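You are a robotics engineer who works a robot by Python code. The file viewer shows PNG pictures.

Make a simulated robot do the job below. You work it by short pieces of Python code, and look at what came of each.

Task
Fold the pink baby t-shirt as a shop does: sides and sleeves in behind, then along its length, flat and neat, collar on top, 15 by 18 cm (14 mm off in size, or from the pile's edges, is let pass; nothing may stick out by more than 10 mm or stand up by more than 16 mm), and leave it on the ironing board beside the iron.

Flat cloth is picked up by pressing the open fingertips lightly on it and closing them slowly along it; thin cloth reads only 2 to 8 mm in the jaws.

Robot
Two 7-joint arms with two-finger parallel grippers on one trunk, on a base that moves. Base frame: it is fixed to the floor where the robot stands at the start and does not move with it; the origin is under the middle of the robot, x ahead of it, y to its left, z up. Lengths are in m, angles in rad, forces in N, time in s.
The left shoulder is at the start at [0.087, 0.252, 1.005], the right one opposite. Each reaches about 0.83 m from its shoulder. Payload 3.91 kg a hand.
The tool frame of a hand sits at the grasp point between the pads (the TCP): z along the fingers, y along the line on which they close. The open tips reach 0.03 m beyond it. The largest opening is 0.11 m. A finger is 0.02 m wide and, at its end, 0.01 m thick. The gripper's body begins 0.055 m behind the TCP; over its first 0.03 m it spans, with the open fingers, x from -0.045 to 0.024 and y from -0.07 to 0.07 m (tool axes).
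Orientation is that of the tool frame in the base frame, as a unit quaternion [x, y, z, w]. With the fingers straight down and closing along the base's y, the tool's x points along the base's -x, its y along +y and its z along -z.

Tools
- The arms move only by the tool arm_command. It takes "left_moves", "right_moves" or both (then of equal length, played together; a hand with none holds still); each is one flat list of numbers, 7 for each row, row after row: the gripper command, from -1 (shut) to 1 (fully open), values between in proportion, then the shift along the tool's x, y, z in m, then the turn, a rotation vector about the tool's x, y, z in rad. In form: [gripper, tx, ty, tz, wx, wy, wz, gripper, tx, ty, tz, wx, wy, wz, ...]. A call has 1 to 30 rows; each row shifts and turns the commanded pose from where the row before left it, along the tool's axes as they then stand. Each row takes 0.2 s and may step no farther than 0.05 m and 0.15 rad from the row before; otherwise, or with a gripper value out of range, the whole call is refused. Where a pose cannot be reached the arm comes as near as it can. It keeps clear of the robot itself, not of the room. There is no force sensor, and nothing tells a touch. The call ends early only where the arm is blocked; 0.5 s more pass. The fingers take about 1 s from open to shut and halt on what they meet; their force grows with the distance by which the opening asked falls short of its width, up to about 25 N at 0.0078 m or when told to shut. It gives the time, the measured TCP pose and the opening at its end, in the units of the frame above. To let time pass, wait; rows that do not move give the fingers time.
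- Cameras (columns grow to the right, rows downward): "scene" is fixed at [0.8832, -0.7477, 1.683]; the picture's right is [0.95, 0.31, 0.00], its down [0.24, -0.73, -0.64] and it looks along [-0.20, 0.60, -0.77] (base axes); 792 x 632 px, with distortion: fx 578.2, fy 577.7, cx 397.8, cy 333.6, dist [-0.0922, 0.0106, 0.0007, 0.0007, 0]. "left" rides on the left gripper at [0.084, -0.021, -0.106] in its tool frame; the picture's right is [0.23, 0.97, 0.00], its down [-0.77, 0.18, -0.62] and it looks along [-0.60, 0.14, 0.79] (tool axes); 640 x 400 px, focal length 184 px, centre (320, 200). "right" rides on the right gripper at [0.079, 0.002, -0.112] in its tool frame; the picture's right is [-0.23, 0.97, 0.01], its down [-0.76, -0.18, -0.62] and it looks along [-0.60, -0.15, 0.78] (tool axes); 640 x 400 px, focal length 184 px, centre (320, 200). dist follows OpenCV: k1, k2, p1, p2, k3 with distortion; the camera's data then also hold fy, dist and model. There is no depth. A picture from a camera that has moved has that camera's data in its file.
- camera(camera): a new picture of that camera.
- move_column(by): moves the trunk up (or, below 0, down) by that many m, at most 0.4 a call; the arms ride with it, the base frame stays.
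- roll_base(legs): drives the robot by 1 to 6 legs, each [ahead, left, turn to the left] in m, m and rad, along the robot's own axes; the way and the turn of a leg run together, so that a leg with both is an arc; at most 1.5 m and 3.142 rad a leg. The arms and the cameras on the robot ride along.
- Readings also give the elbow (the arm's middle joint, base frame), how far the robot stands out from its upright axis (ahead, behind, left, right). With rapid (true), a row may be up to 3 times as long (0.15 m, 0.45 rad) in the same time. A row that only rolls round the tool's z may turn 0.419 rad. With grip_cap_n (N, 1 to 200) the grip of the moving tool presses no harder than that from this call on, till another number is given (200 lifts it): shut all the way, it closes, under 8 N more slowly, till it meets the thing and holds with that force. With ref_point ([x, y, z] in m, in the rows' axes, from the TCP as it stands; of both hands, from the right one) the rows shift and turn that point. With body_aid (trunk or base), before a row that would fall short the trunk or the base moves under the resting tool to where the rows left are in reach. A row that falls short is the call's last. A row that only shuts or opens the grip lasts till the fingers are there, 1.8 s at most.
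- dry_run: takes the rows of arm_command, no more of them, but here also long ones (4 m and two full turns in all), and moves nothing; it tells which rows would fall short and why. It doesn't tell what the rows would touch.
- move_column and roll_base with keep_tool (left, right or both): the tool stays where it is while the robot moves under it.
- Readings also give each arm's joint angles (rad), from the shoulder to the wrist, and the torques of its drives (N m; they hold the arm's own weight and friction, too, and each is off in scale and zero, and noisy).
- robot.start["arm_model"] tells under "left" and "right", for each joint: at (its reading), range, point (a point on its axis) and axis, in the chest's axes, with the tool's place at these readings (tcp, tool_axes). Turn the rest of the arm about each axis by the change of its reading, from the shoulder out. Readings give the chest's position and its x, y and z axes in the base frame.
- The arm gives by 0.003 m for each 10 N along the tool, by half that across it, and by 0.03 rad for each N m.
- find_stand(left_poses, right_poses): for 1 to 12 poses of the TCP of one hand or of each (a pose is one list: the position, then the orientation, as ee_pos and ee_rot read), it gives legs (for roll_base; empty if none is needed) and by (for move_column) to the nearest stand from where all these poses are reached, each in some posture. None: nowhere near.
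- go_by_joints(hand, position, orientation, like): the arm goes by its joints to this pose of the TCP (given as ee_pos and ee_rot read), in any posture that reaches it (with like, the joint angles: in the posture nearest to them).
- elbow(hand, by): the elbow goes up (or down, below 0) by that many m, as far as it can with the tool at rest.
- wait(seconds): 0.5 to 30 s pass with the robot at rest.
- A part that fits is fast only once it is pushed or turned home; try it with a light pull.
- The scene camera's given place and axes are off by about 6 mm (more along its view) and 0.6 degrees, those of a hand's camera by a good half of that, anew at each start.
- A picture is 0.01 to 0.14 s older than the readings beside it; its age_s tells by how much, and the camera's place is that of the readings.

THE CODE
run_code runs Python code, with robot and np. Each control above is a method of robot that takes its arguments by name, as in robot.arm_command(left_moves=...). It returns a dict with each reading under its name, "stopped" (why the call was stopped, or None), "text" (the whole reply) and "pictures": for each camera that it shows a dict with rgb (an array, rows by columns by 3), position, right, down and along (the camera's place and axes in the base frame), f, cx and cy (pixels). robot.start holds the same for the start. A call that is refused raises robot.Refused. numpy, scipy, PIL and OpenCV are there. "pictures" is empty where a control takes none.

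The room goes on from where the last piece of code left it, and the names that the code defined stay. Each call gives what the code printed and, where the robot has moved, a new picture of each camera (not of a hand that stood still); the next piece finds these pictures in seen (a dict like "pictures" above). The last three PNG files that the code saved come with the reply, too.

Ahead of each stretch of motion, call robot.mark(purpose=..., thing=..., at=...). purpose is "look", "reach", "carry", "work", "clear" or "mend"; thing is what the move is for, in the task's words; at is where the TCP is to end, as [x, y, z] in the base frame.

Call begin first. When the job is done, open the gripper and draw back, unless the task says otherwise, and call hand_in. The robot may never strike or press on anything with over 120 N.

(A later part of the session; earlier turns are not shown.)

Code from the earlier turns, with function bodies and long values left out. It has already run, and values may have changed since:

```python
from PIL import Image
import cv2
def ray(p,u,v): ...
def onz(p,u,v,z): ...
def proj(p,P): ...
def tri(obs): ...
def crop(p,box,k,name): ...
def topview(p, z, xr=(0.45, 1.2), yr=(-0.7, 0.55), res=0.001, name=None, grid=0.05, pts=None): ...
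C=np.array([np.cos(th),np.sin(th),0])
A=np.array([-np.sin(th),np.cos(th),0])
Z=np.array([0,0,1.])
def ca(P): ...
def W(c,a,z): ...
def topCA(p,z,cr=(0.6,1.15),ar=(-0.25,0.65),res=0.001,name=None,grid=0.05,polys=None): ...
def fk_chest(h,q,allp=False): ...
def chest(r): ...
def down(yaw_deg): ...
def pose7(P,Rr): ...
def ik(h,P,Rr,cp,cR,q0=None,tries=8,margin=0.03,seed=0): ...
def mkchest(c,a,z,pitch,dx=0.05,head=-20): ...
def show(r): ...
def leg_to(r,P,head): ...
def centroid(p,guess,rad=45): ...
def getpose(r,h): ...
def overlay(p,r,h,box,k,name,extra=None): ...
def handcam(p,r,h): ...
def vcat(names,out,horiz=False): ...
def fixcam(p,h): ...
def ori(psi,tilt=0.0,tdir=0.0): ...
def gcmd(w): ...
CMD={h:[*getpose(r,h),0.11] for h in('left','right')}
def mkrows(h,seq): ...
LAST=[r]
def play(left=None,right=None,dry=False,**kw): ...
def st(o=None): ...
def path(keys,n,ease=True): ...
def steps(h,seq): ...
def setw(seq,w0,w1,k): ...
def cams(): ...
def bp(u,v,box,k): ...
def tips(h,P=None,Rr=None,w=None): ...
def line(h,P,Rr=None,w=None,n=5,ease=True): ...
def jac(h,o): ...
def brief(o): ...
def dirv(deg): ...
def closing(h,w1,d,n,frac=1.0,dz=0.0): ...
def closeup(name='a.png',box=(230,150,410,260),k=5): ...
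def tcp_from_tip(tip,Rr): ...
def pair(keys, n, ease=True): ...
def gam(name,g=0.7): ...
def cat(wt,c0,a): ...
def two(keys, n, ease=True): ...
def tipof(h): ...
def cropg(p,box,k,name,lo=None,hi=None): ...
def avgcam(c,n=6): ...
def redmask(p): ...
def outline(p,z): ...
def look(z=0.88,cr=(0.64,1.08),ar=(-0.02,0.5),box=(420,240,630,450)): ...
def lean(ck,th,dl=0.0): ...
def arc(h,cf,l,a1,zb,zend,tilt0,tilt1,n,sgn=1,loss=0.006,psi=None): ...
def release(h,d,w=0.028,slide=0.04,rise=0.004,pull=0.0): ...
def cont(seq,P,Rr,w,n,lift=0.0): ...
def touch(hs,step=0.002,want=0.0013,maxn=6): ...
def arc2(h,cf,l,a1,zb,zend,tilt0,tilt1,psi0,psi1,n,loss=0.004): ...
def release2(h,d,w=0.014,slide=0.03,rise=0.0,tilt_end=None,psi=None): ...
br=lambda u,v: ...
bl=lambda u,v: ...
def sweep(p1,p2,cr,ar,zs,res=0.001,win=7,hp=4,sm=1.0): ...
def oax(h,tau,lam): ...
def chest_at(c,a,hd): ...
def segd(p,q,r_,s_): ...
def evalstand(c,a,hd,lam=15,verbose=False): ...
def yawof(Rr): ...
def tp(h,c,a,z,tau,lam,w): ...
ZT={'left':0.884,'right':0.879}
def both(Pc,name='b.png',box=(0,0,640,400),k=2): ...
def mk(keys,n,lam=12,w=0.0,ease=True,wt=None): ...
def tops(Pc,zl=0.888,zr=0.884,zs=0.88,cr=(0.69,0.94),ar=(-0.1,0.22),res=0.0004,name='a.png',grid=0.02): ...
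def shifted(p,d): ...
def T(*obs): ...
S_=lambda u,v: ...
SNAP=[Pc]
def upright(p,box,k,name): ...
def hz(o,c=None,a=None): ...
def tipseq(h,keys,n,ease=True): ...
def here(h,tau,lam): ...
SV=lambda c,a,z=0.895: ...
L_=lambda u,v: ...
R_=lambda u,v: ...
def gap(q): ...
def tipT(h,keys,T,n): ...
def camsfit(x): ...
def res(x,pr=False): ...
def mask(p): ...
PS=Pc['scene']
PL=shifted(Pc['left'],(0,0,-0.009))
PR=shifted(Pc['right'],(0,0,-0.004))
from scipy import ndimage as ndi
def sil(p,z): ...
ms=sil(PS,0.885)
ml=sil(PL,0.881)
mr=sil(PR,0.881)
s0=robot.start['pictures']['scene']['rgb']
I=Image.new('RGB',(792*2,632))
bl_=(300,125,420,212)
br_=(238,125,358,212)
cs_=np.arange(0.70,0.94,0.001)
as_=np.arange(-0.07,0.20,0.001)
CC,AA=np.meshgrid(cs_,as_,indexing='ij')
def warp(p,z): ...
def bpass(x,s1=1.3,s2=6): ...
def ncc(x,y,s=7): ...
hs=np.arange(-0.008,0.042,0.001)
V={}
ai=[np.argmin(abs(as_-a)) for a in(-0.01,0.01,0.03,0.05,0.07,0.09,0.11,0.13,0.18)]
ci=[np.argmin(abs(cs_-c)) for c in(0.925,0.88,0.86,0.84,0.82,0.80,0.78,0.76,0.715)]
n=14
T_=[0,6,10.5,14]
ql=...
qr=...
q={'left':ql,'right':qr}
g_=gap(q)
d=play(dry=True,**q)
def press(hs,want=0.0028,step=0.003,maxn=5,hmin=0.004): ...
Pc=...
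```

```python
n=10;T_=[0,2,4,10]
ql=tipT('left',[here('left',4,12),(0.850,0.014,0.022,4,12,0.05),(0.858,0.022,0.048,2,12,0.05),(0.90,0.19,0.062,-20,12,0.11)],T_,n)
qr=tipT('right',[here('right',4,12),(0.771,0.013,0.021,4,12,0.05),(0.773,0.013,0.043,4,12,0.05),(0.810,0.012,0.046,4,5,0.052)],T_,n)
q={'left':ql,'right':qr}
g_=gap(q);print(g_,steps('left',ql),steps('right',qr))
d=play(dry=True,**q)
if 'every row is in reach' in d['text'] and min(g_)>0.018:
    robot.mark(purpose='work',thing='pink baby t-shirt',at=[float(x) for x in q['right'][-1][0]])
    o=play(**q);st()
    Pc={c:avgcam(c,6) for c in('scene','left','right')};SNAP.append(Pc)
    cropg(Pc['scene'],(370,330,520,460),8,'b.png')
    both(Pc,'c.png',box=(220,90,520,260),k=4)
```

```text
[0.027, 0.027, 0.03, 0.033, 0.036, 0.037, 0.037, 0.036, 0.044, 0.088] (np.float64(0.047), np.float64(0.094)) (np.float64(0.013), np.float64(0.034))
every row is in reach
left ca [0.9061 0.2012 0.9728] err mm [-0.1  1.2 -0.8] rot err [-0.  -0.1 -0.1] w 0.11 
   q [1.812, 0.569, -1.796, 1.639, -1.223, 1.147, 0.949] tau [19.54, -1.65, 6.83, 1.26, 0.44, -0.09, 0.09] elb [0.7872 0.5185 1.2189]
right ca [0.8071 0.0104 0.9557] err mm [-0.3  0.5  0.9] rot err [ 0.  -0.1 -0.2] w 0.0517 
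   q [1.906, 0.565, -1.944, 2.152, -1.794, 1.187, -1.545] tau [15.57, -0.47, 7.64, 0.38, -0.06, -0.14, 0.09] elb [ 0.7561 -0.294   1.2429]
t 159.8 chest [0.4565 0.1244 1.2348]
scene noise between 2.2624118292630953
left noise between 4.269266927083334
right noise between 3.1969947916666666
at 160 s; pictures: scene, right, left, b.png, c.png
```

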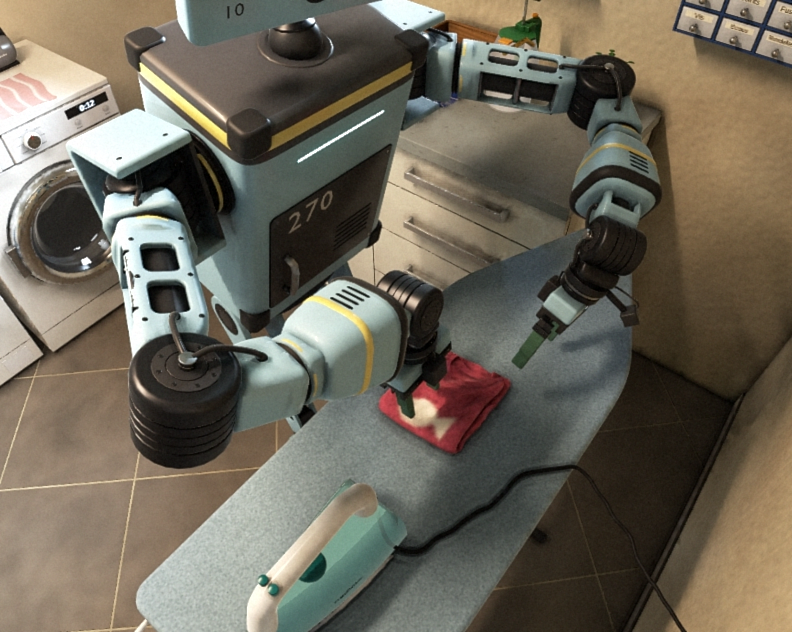

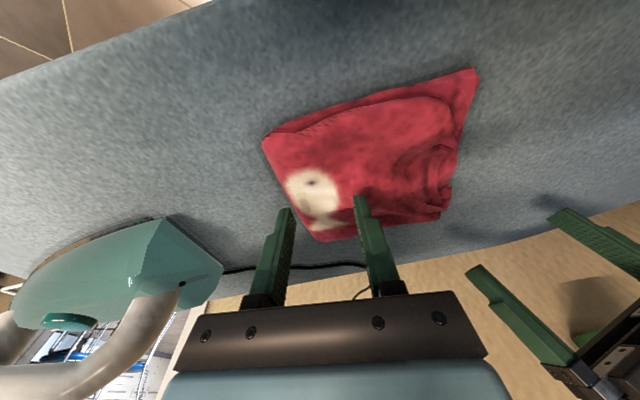

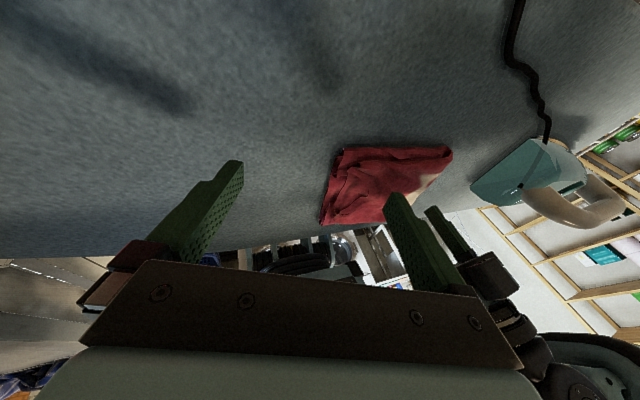

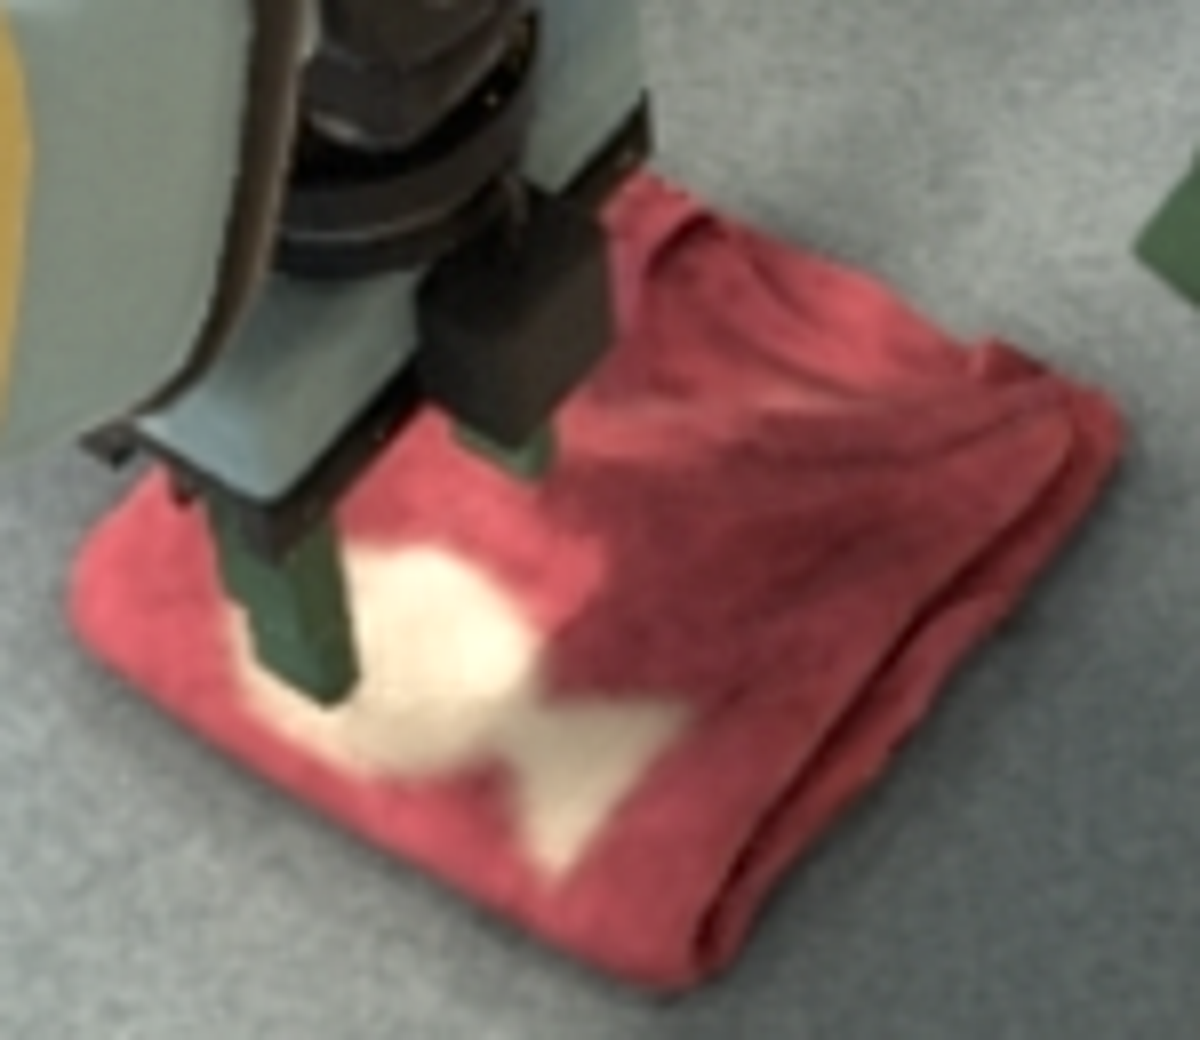

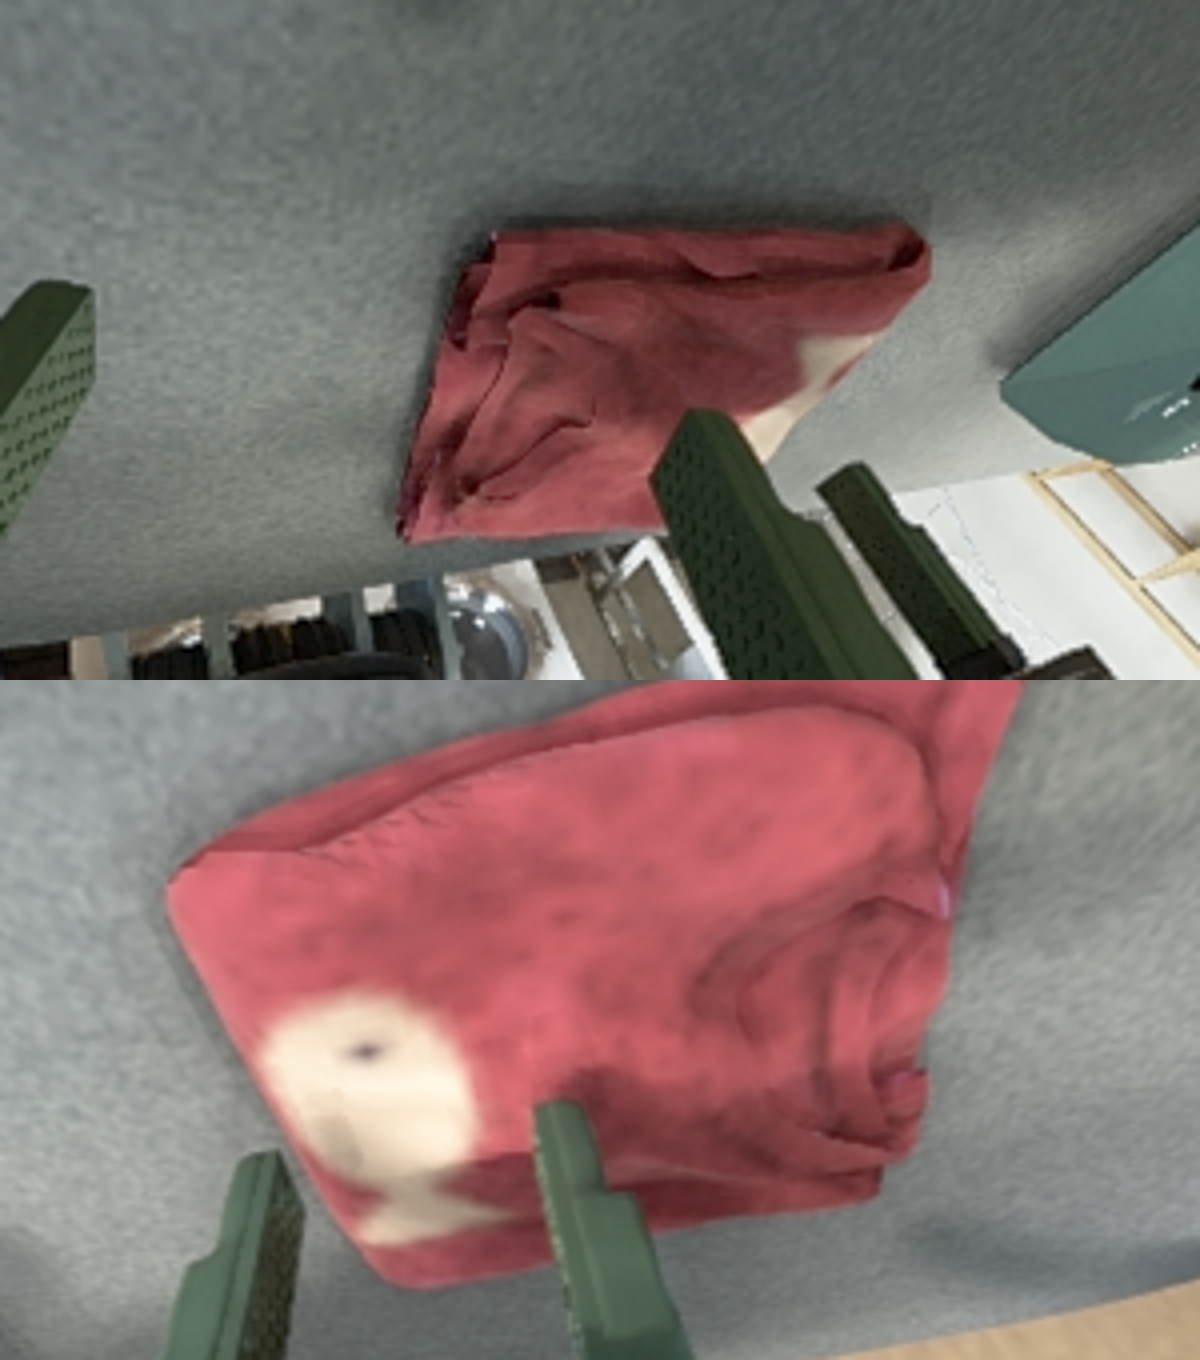

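```python
qr=tipT('right',[here('right',4,5),(0.811,0.012,0.026,4,4,0.052),(0.811,0.012,0.010,4,4,0.052)],[0,2.5,6],6)
robot.mark(purpose='work',thing='pink baby t-shirt',at=[float(x) for x in qr[-1][0]-Z*0.003])
o=play(right=qr);press(('right',),step=0.003)
robot.wait(seconds=1)
qr=tipT('right',[here('right',4,4),(0.811,0.012,0.02,4,4,0.052),(0.805,0.018,0.046,2,6,0.055),(0.75,0.17,0.062,-16,12,0.11)],[0,2,4,11],11)
d=play(dry=True,right=qr)
g_=gap({'left':[tuple(CMD['left'])]*11,'right':qr});print(min(g_))
if 'every row is in reach' in d['text'] and min(g_)>0.018:
    robot.mark(purpose='clear',thing='pink baby t-shirt',at=[float(x) for x in qr[-1][0]])
    o=play(right=qr);st()
    Pc={c:avgcam(c,8) for c in('scene','left','right')};SNAP.append(Pc)
    topCA(Pc['scene'],0.89,cr=(0.71,0.92),ar=(-0.05,0.18),res=0.0002,name='a.png',grid=0.02)
    Image.open('a.png').convert('RGB').point(lambda v:255*(v/255)**0.75).save('a.png')
    both(Pc,'c.png',box=(180,120,480,260),k=4)
```

```text
{'right': (np.float64(10.0), np.float64(0.2))}
{'right': (np.float64(7.0), np.float64(0.7))}
{'right': (np.float64(4.0), np.float64(2.2))}
every row is in reach
0.063
left ca [0.906  0.2007 0.9727] err mm [-0.2  0.6 -0.9] rot err [ 0.1 -0.1 -0.1] w 0.11 
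   q [1.812, 0.567, -1.796, 1.639, -1.223, 1.147, 0.951] tau [18.92, -0.69, 7.56, 1.56, 0.41, -0.31, 0.0] elb [0.7872 0.5184 1.219 ]
right ca [0.7438 0.1782 0.9695] err mm [0.  0.2 0.3] rot err [-0.1  0.3 -0.3] w 0.11 
   q [1.927, -0.195, -1.887, 1.831, -1.639, 1.56, -1.182] tau [13.63, 1.92, 7.56, -0.27, -0.09, 0.21, 0.09] elb [ 0.79   -0.0477  1.2531]
t 165.8 chest [0.4565 0.1244 1.2347]
scene noise between 2.2647173208882068
left noise between 2.032768229166667
right noise between 4.638833333333333
at 166 s; pictures: scene, right, a.png, c.png
```

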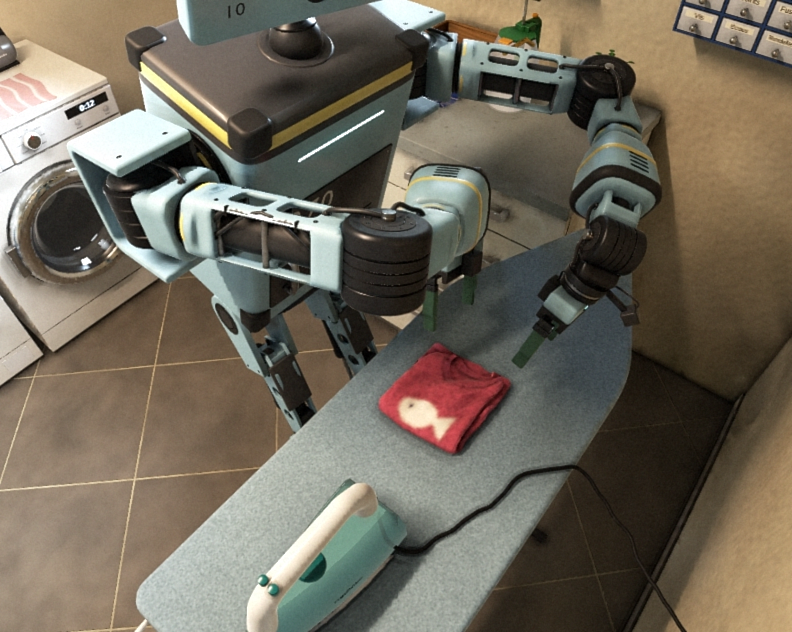

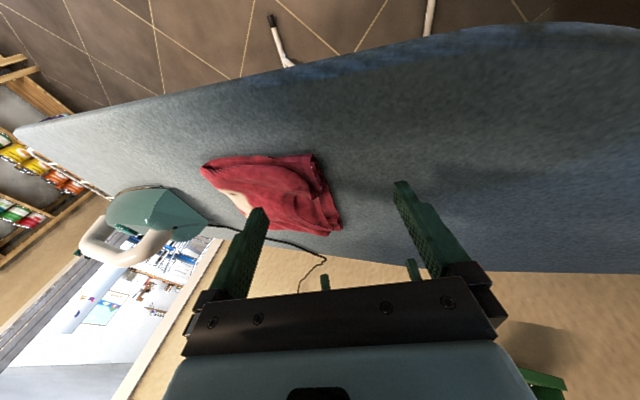

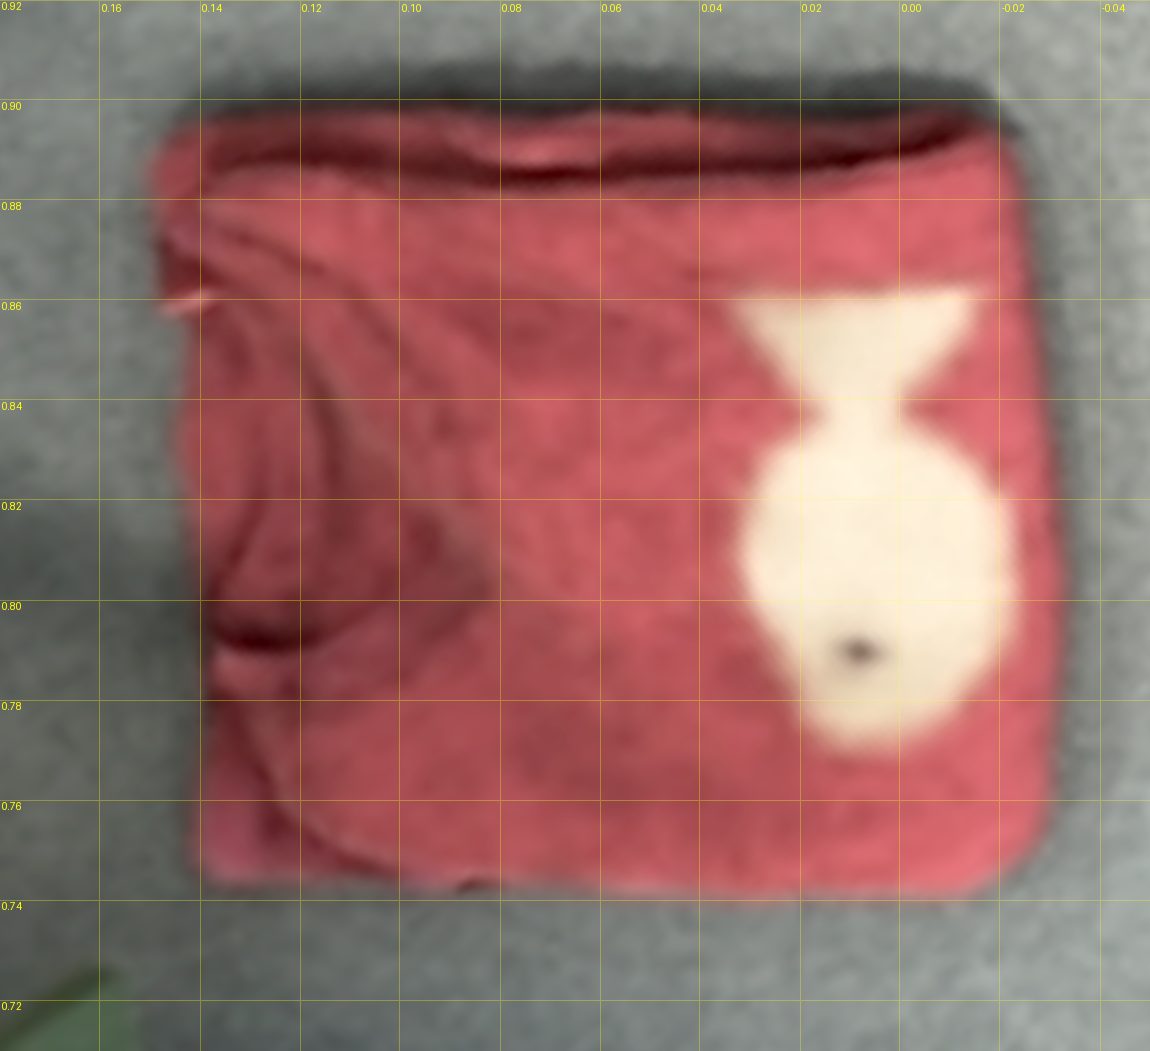

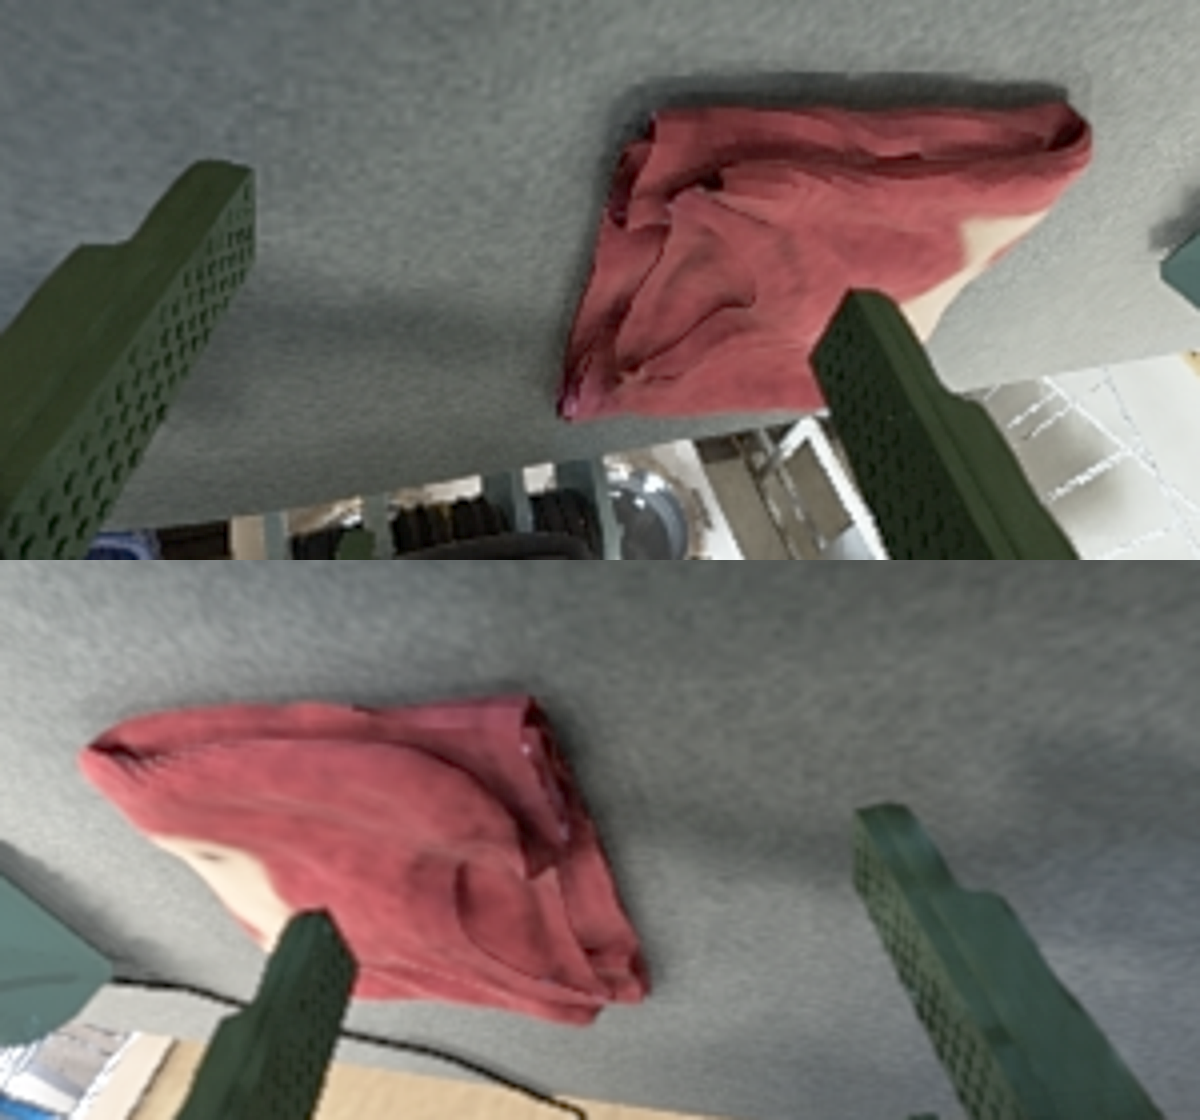

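```python
q={'left':line('left',*tp('left',0.925,0.20,ZT['left']+0.15,-20,8,0.11)[:2],n=5),'right':line('right',*tp('right',0.72,0.18,ZT['right']+0.15,-18,8,0.11)[:2],n=5)}
d=play(dry=True,**q)
if 'every row is in reach' in d['text']:
    robot.mark(purpose='clear',thing='pink baby t-shirt',at=[float(x) for x in q['right'][-1][0]])
    o=play(**q);st()
    Pc={c:avgcam(c,8) for c in('scene','left','right')};SNAP.append(Pc)
    for nme,h,zb in(('L','left',0.884),('R','right',0.879)):
        V[nme]=np.array([ncc(bpass(warp(SNAP[-2][h],zb+x)),bpass(warp(SNAP[-1][h],zb+x))) for x in hs])
        Hm=hs[V[nme].argmax(0)]*1000;Qm=V[nme].max(0)
        print(nme,'   a:',as_[ai].round(2))
        for i in ci:print('%.3f'%cs_[i],' '.join(('%3d(%.2f)'%(Hm[i,j],Qm[i,j]) if Qm[i,j]>0.7 else '    -    ') for j in ai))
    cs_=np.arange(0.70,0.94,0.0005);as_=np.arange(-0.07,0.20,0.0005);CC,AA=np.meshgrid(cs_,as_,indexing='ij')
    m=sil(Pc['scene'],0.885);pts=np.c_[CC[m],AA[m]].astype(np.float32)*1000
    print(cv2.minAreaRect(pts),pts.min(0),pts.max(0))
    for c_ in(0.755,0.78,0.80,0.82,0.84,0.86,0.88):
        i=np.argmin(abs(cs_-c_));print(c_,as_[m[i]][[0,-1]].round(4))
    for a_ in(0,0.03,0.06,0.09,0.12):
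        j=np.argmin(abs(as_-a_));print(a_,cs_[m[:,j]][[0,-1]].round(4))
    both(Pc,'c.png',box=(220,110,440,225),k=6)
    cropg(Pc['scene'],(370,335,520,460),7,'a.png')
```

```text
every row is in reach
left ca [0.9299 0.2105 1.0615] err mm [ 0.7  0.4 -0.4] rot err [-0.1  0.  -0.2] w 0.11 
   q [1.955, 0.597, -1.735, 1.632, -1.159, 1.251, 0.965] tau [18.62, -0.63, 7.35, 0.5, 0.27, -0.26, 0.04] elb [0.7799 0.5266 1.2641]
right ca [0.7163 0.1889 1.0574] err mm [ 0.5 -0.3  0.1] rot err [-0. -0.  0.] w 0.11 
   q [2.035, -0.211, -1.688, 1.833, -1.414, 1.707, -1.185] tau [14.31, 2.38, 8.3, -1.4, 0.13, 0.29, 0.08] elb [ 0.7821 -0.0409  1.2951]
t 167.4 chest [0.456  0.1238 1.2358]
scene noise between 2.2657808304564635
left noise between 7.748255208333333
right noise between 1.2656783854166667
L    a: [-0.01  0.01  0.03  0.05  0.07  0.09  0.11  0.13  0.18]
0.925   2(0.98)   2(0.99)   2(0.98)   1(0.95)   2(0.98)   4(0.97)   4(0.98)   4(0.98)   5(0.86)
0.880  25(0.72)  27(0.74)  27(0.82)  25(0.95)  25(0.95)  25(0.95)  28(0.94)  26(0.81)   2(0.91)
0.860  23(0.97)  25(0.97)  27(0.95)  23(0.84)  25(0.94)  27(0.94)  23(0.81)  18(0.77)   2(0.87)
0.840     -      26(0.73)     -         -         -         -      13(0.81)  12(0.81)   1(0.91)
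0.820     -         -         -         -         -      13(0.71)  13(0.90)  15(0.87)   0(0.76)
0.800     -         -         -         -         -      17(0.91)  17(0.74)  21(0.82)     -    
0.780     -         -         -         -      20(0.89)  22(0.90)  21(0.77)  20(0.82)   0(0.74)
0.760     -         -         -         -      21(0.79)     -         -      12(0.78)   0(0.74)
0.715     -         -         -         -         -         -         -         -         -    
R    a: [-0.01  0.01  0.03  0.05  0.07  0.09  0.11  0.13  0.18]
0.925     -         -         -         -         -         -         -         -         -    
0.880     -         -         -         -      26(0.74)  26(0.89)  26(0.82)  24(0.82)   1(0.83)
0.860     -         -         -         -      27(0.92)  27(0.94)  26(0.92)  22(0.89)   1(0.86)
0.840     -         -         -         -      28(0.73)  27(0.92)  26(0.83)  16(0.89)   2(0.89)
0.820  15(0.93)  21(0.75)     -         -         -      17(0.85)  22(0.78)  17(0.93)  24(0.75)
0.800  18(0.77)  21(0.87)  22(0.91)  21(0.84)  23(0.90)  17(0.82)  18(0.79)     -      16(0.72)
0.780  22(0.78)  24(0.87)  23(0.96)  23(0.79)     -      20(0.90)  19(0.79)  22(0.90)  27(0.74)
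0.760     -      13(0.80)  27(0.76)  26(0.73)     -      23(0.77)  17(0.88)  19(0.95)   4(0.78)
0.715  -1(0.96)   0(0.94)   0(0.96)   1(0.90)   2(0.90)   2(0.91)   2(0.87)   4(0.89)   8(0.76)
((818.25, 61.25), (183.5, 159.5), 90.0) [738.5 -30.5] [898. 153.]
0.755 [-0.027   0.1445]
0.78 [-0.0295  0.1425]
0.8 [-0.0305  0.143 ]
0.82 [-0.0295  0.1465]
0.84 [-0.027   0.1465]
0.86 [-0.0245  0.1515]
0.88 [-0.022   0.1525]
0 [0.739 0.897]
0.03 [0.7385 0.896 ]
0.06 [0.74   0.8975]
0.09 [0.74   0.8975]
0.12 [0.742 0.897]
at 167 s; pictures: scene, right, left, c.png, a.png
```

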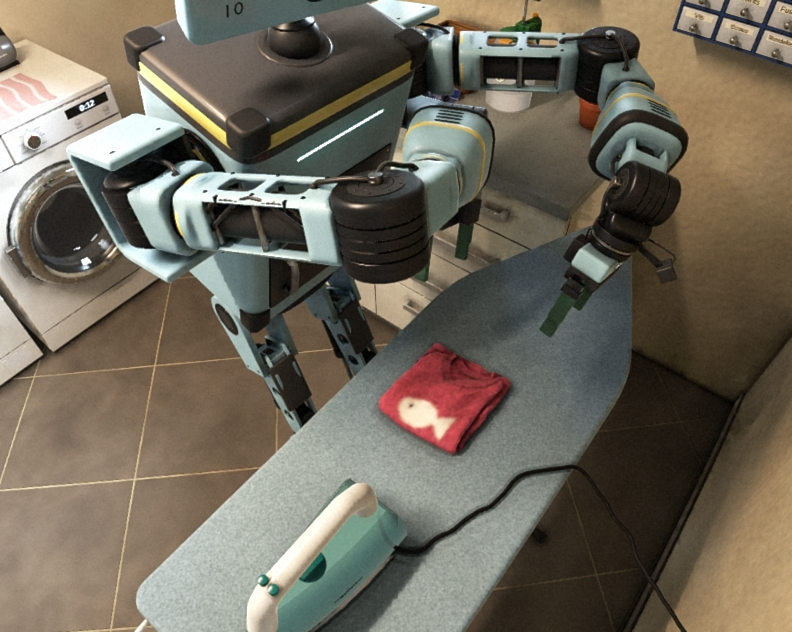

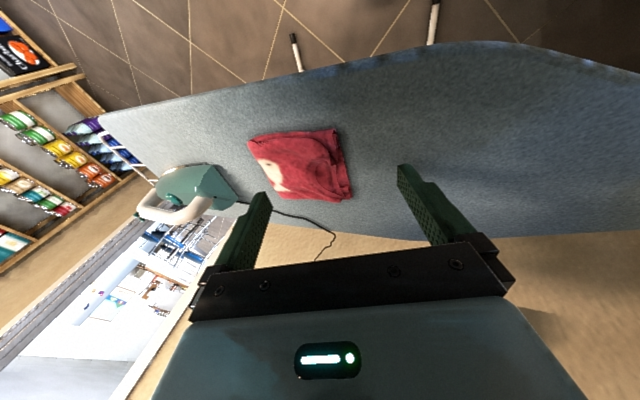

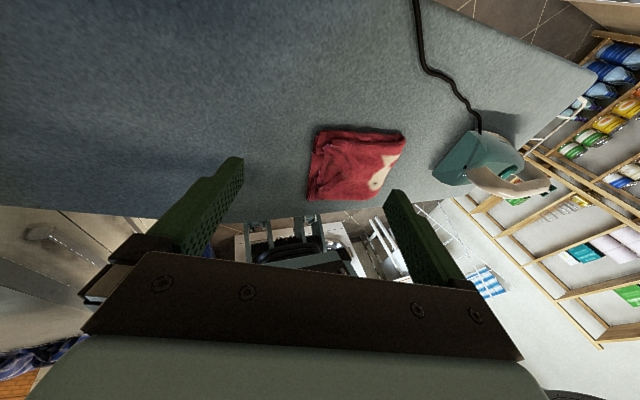

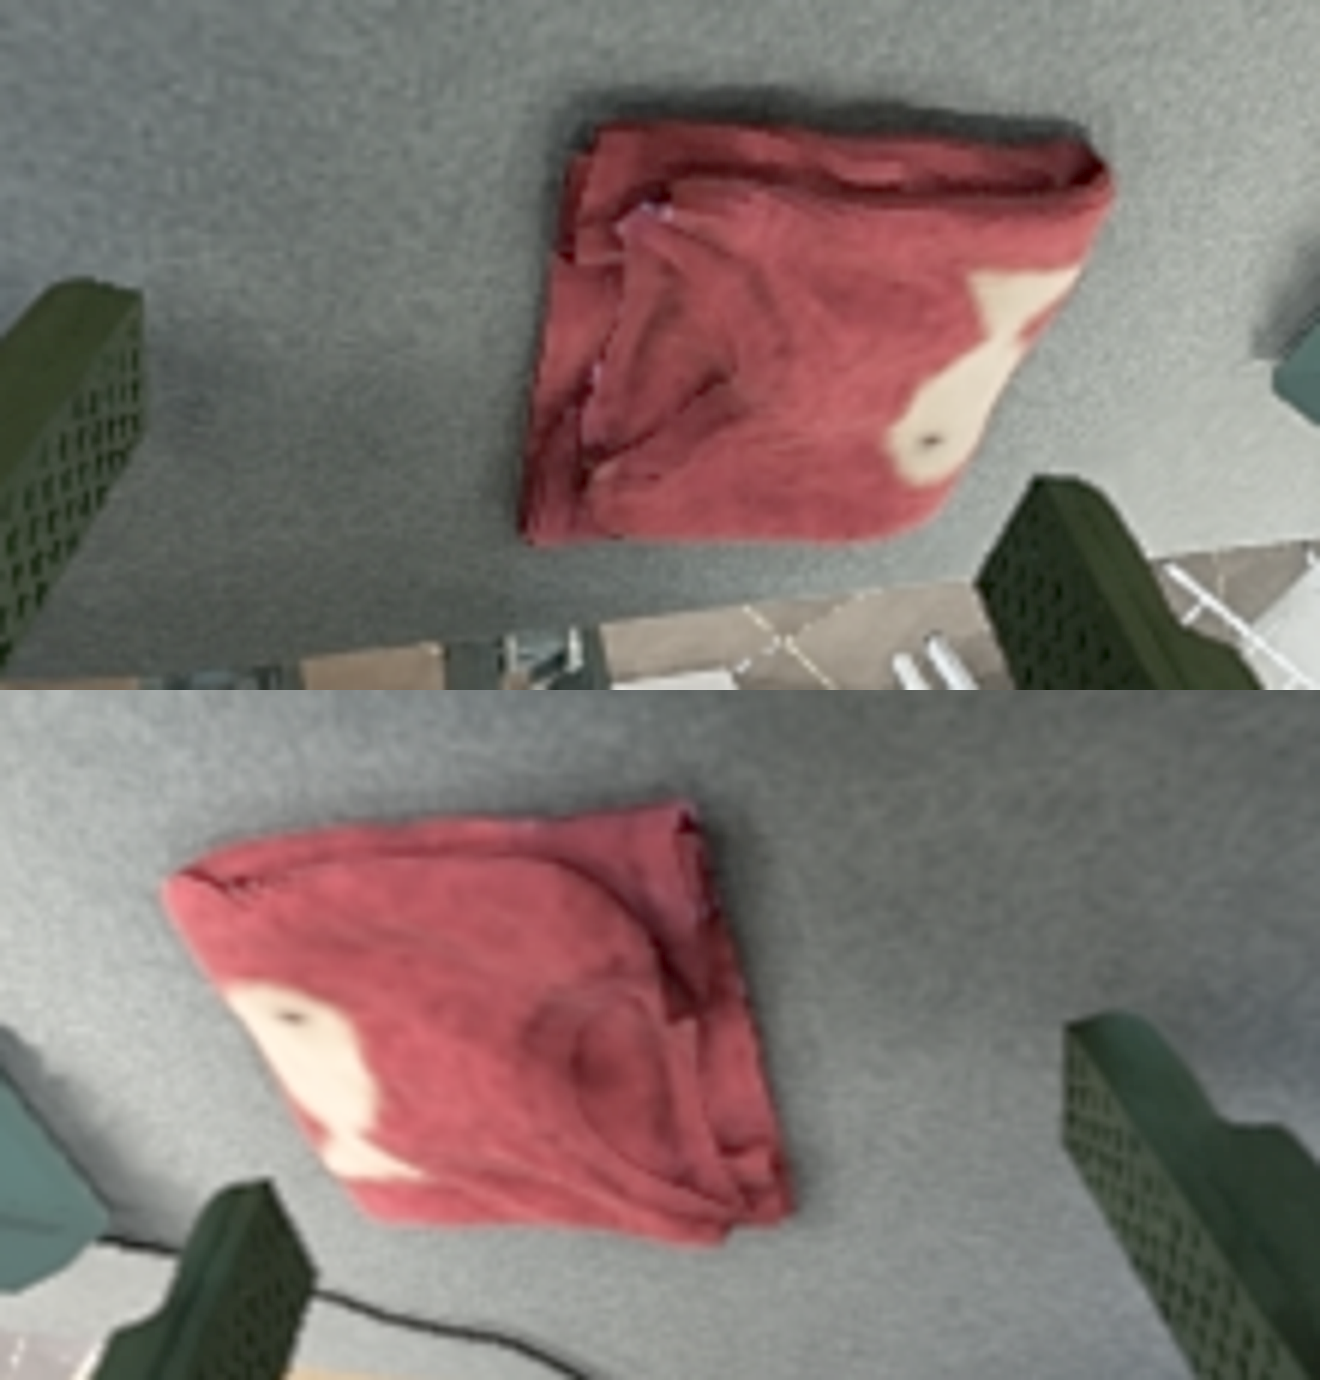

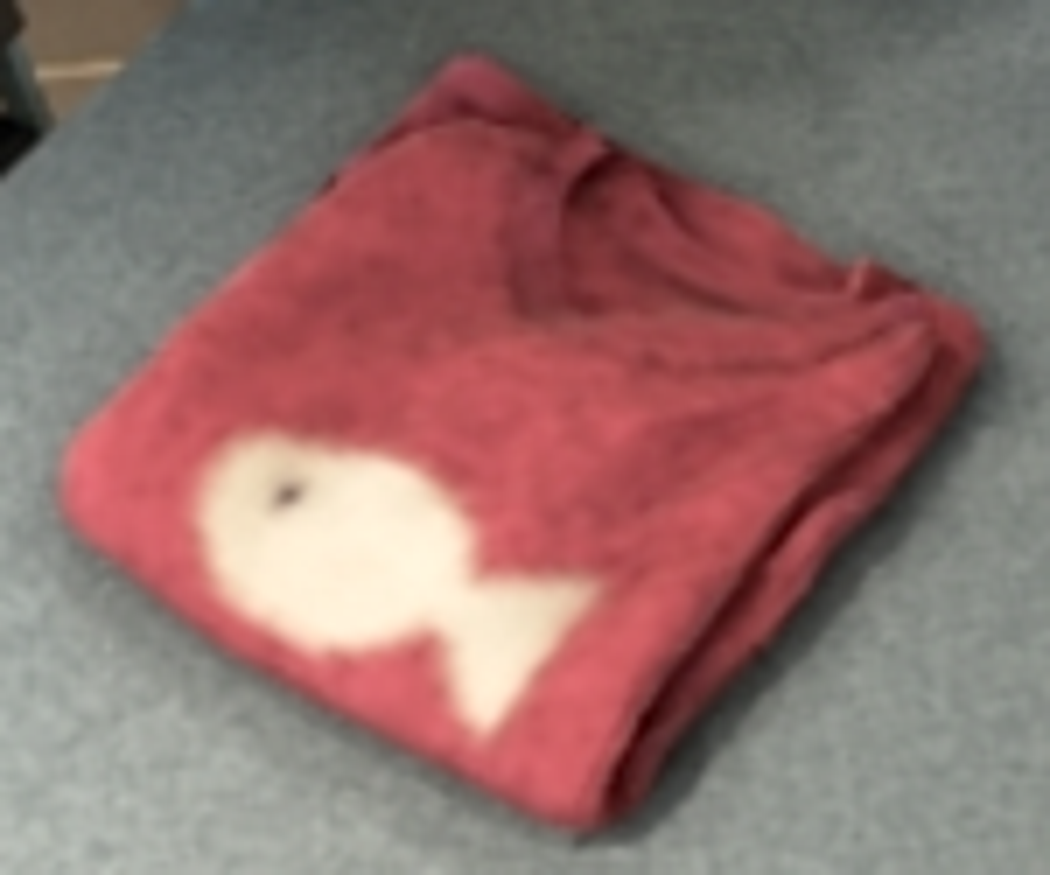

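Request:
hand_in()

```text
Handed in.
```

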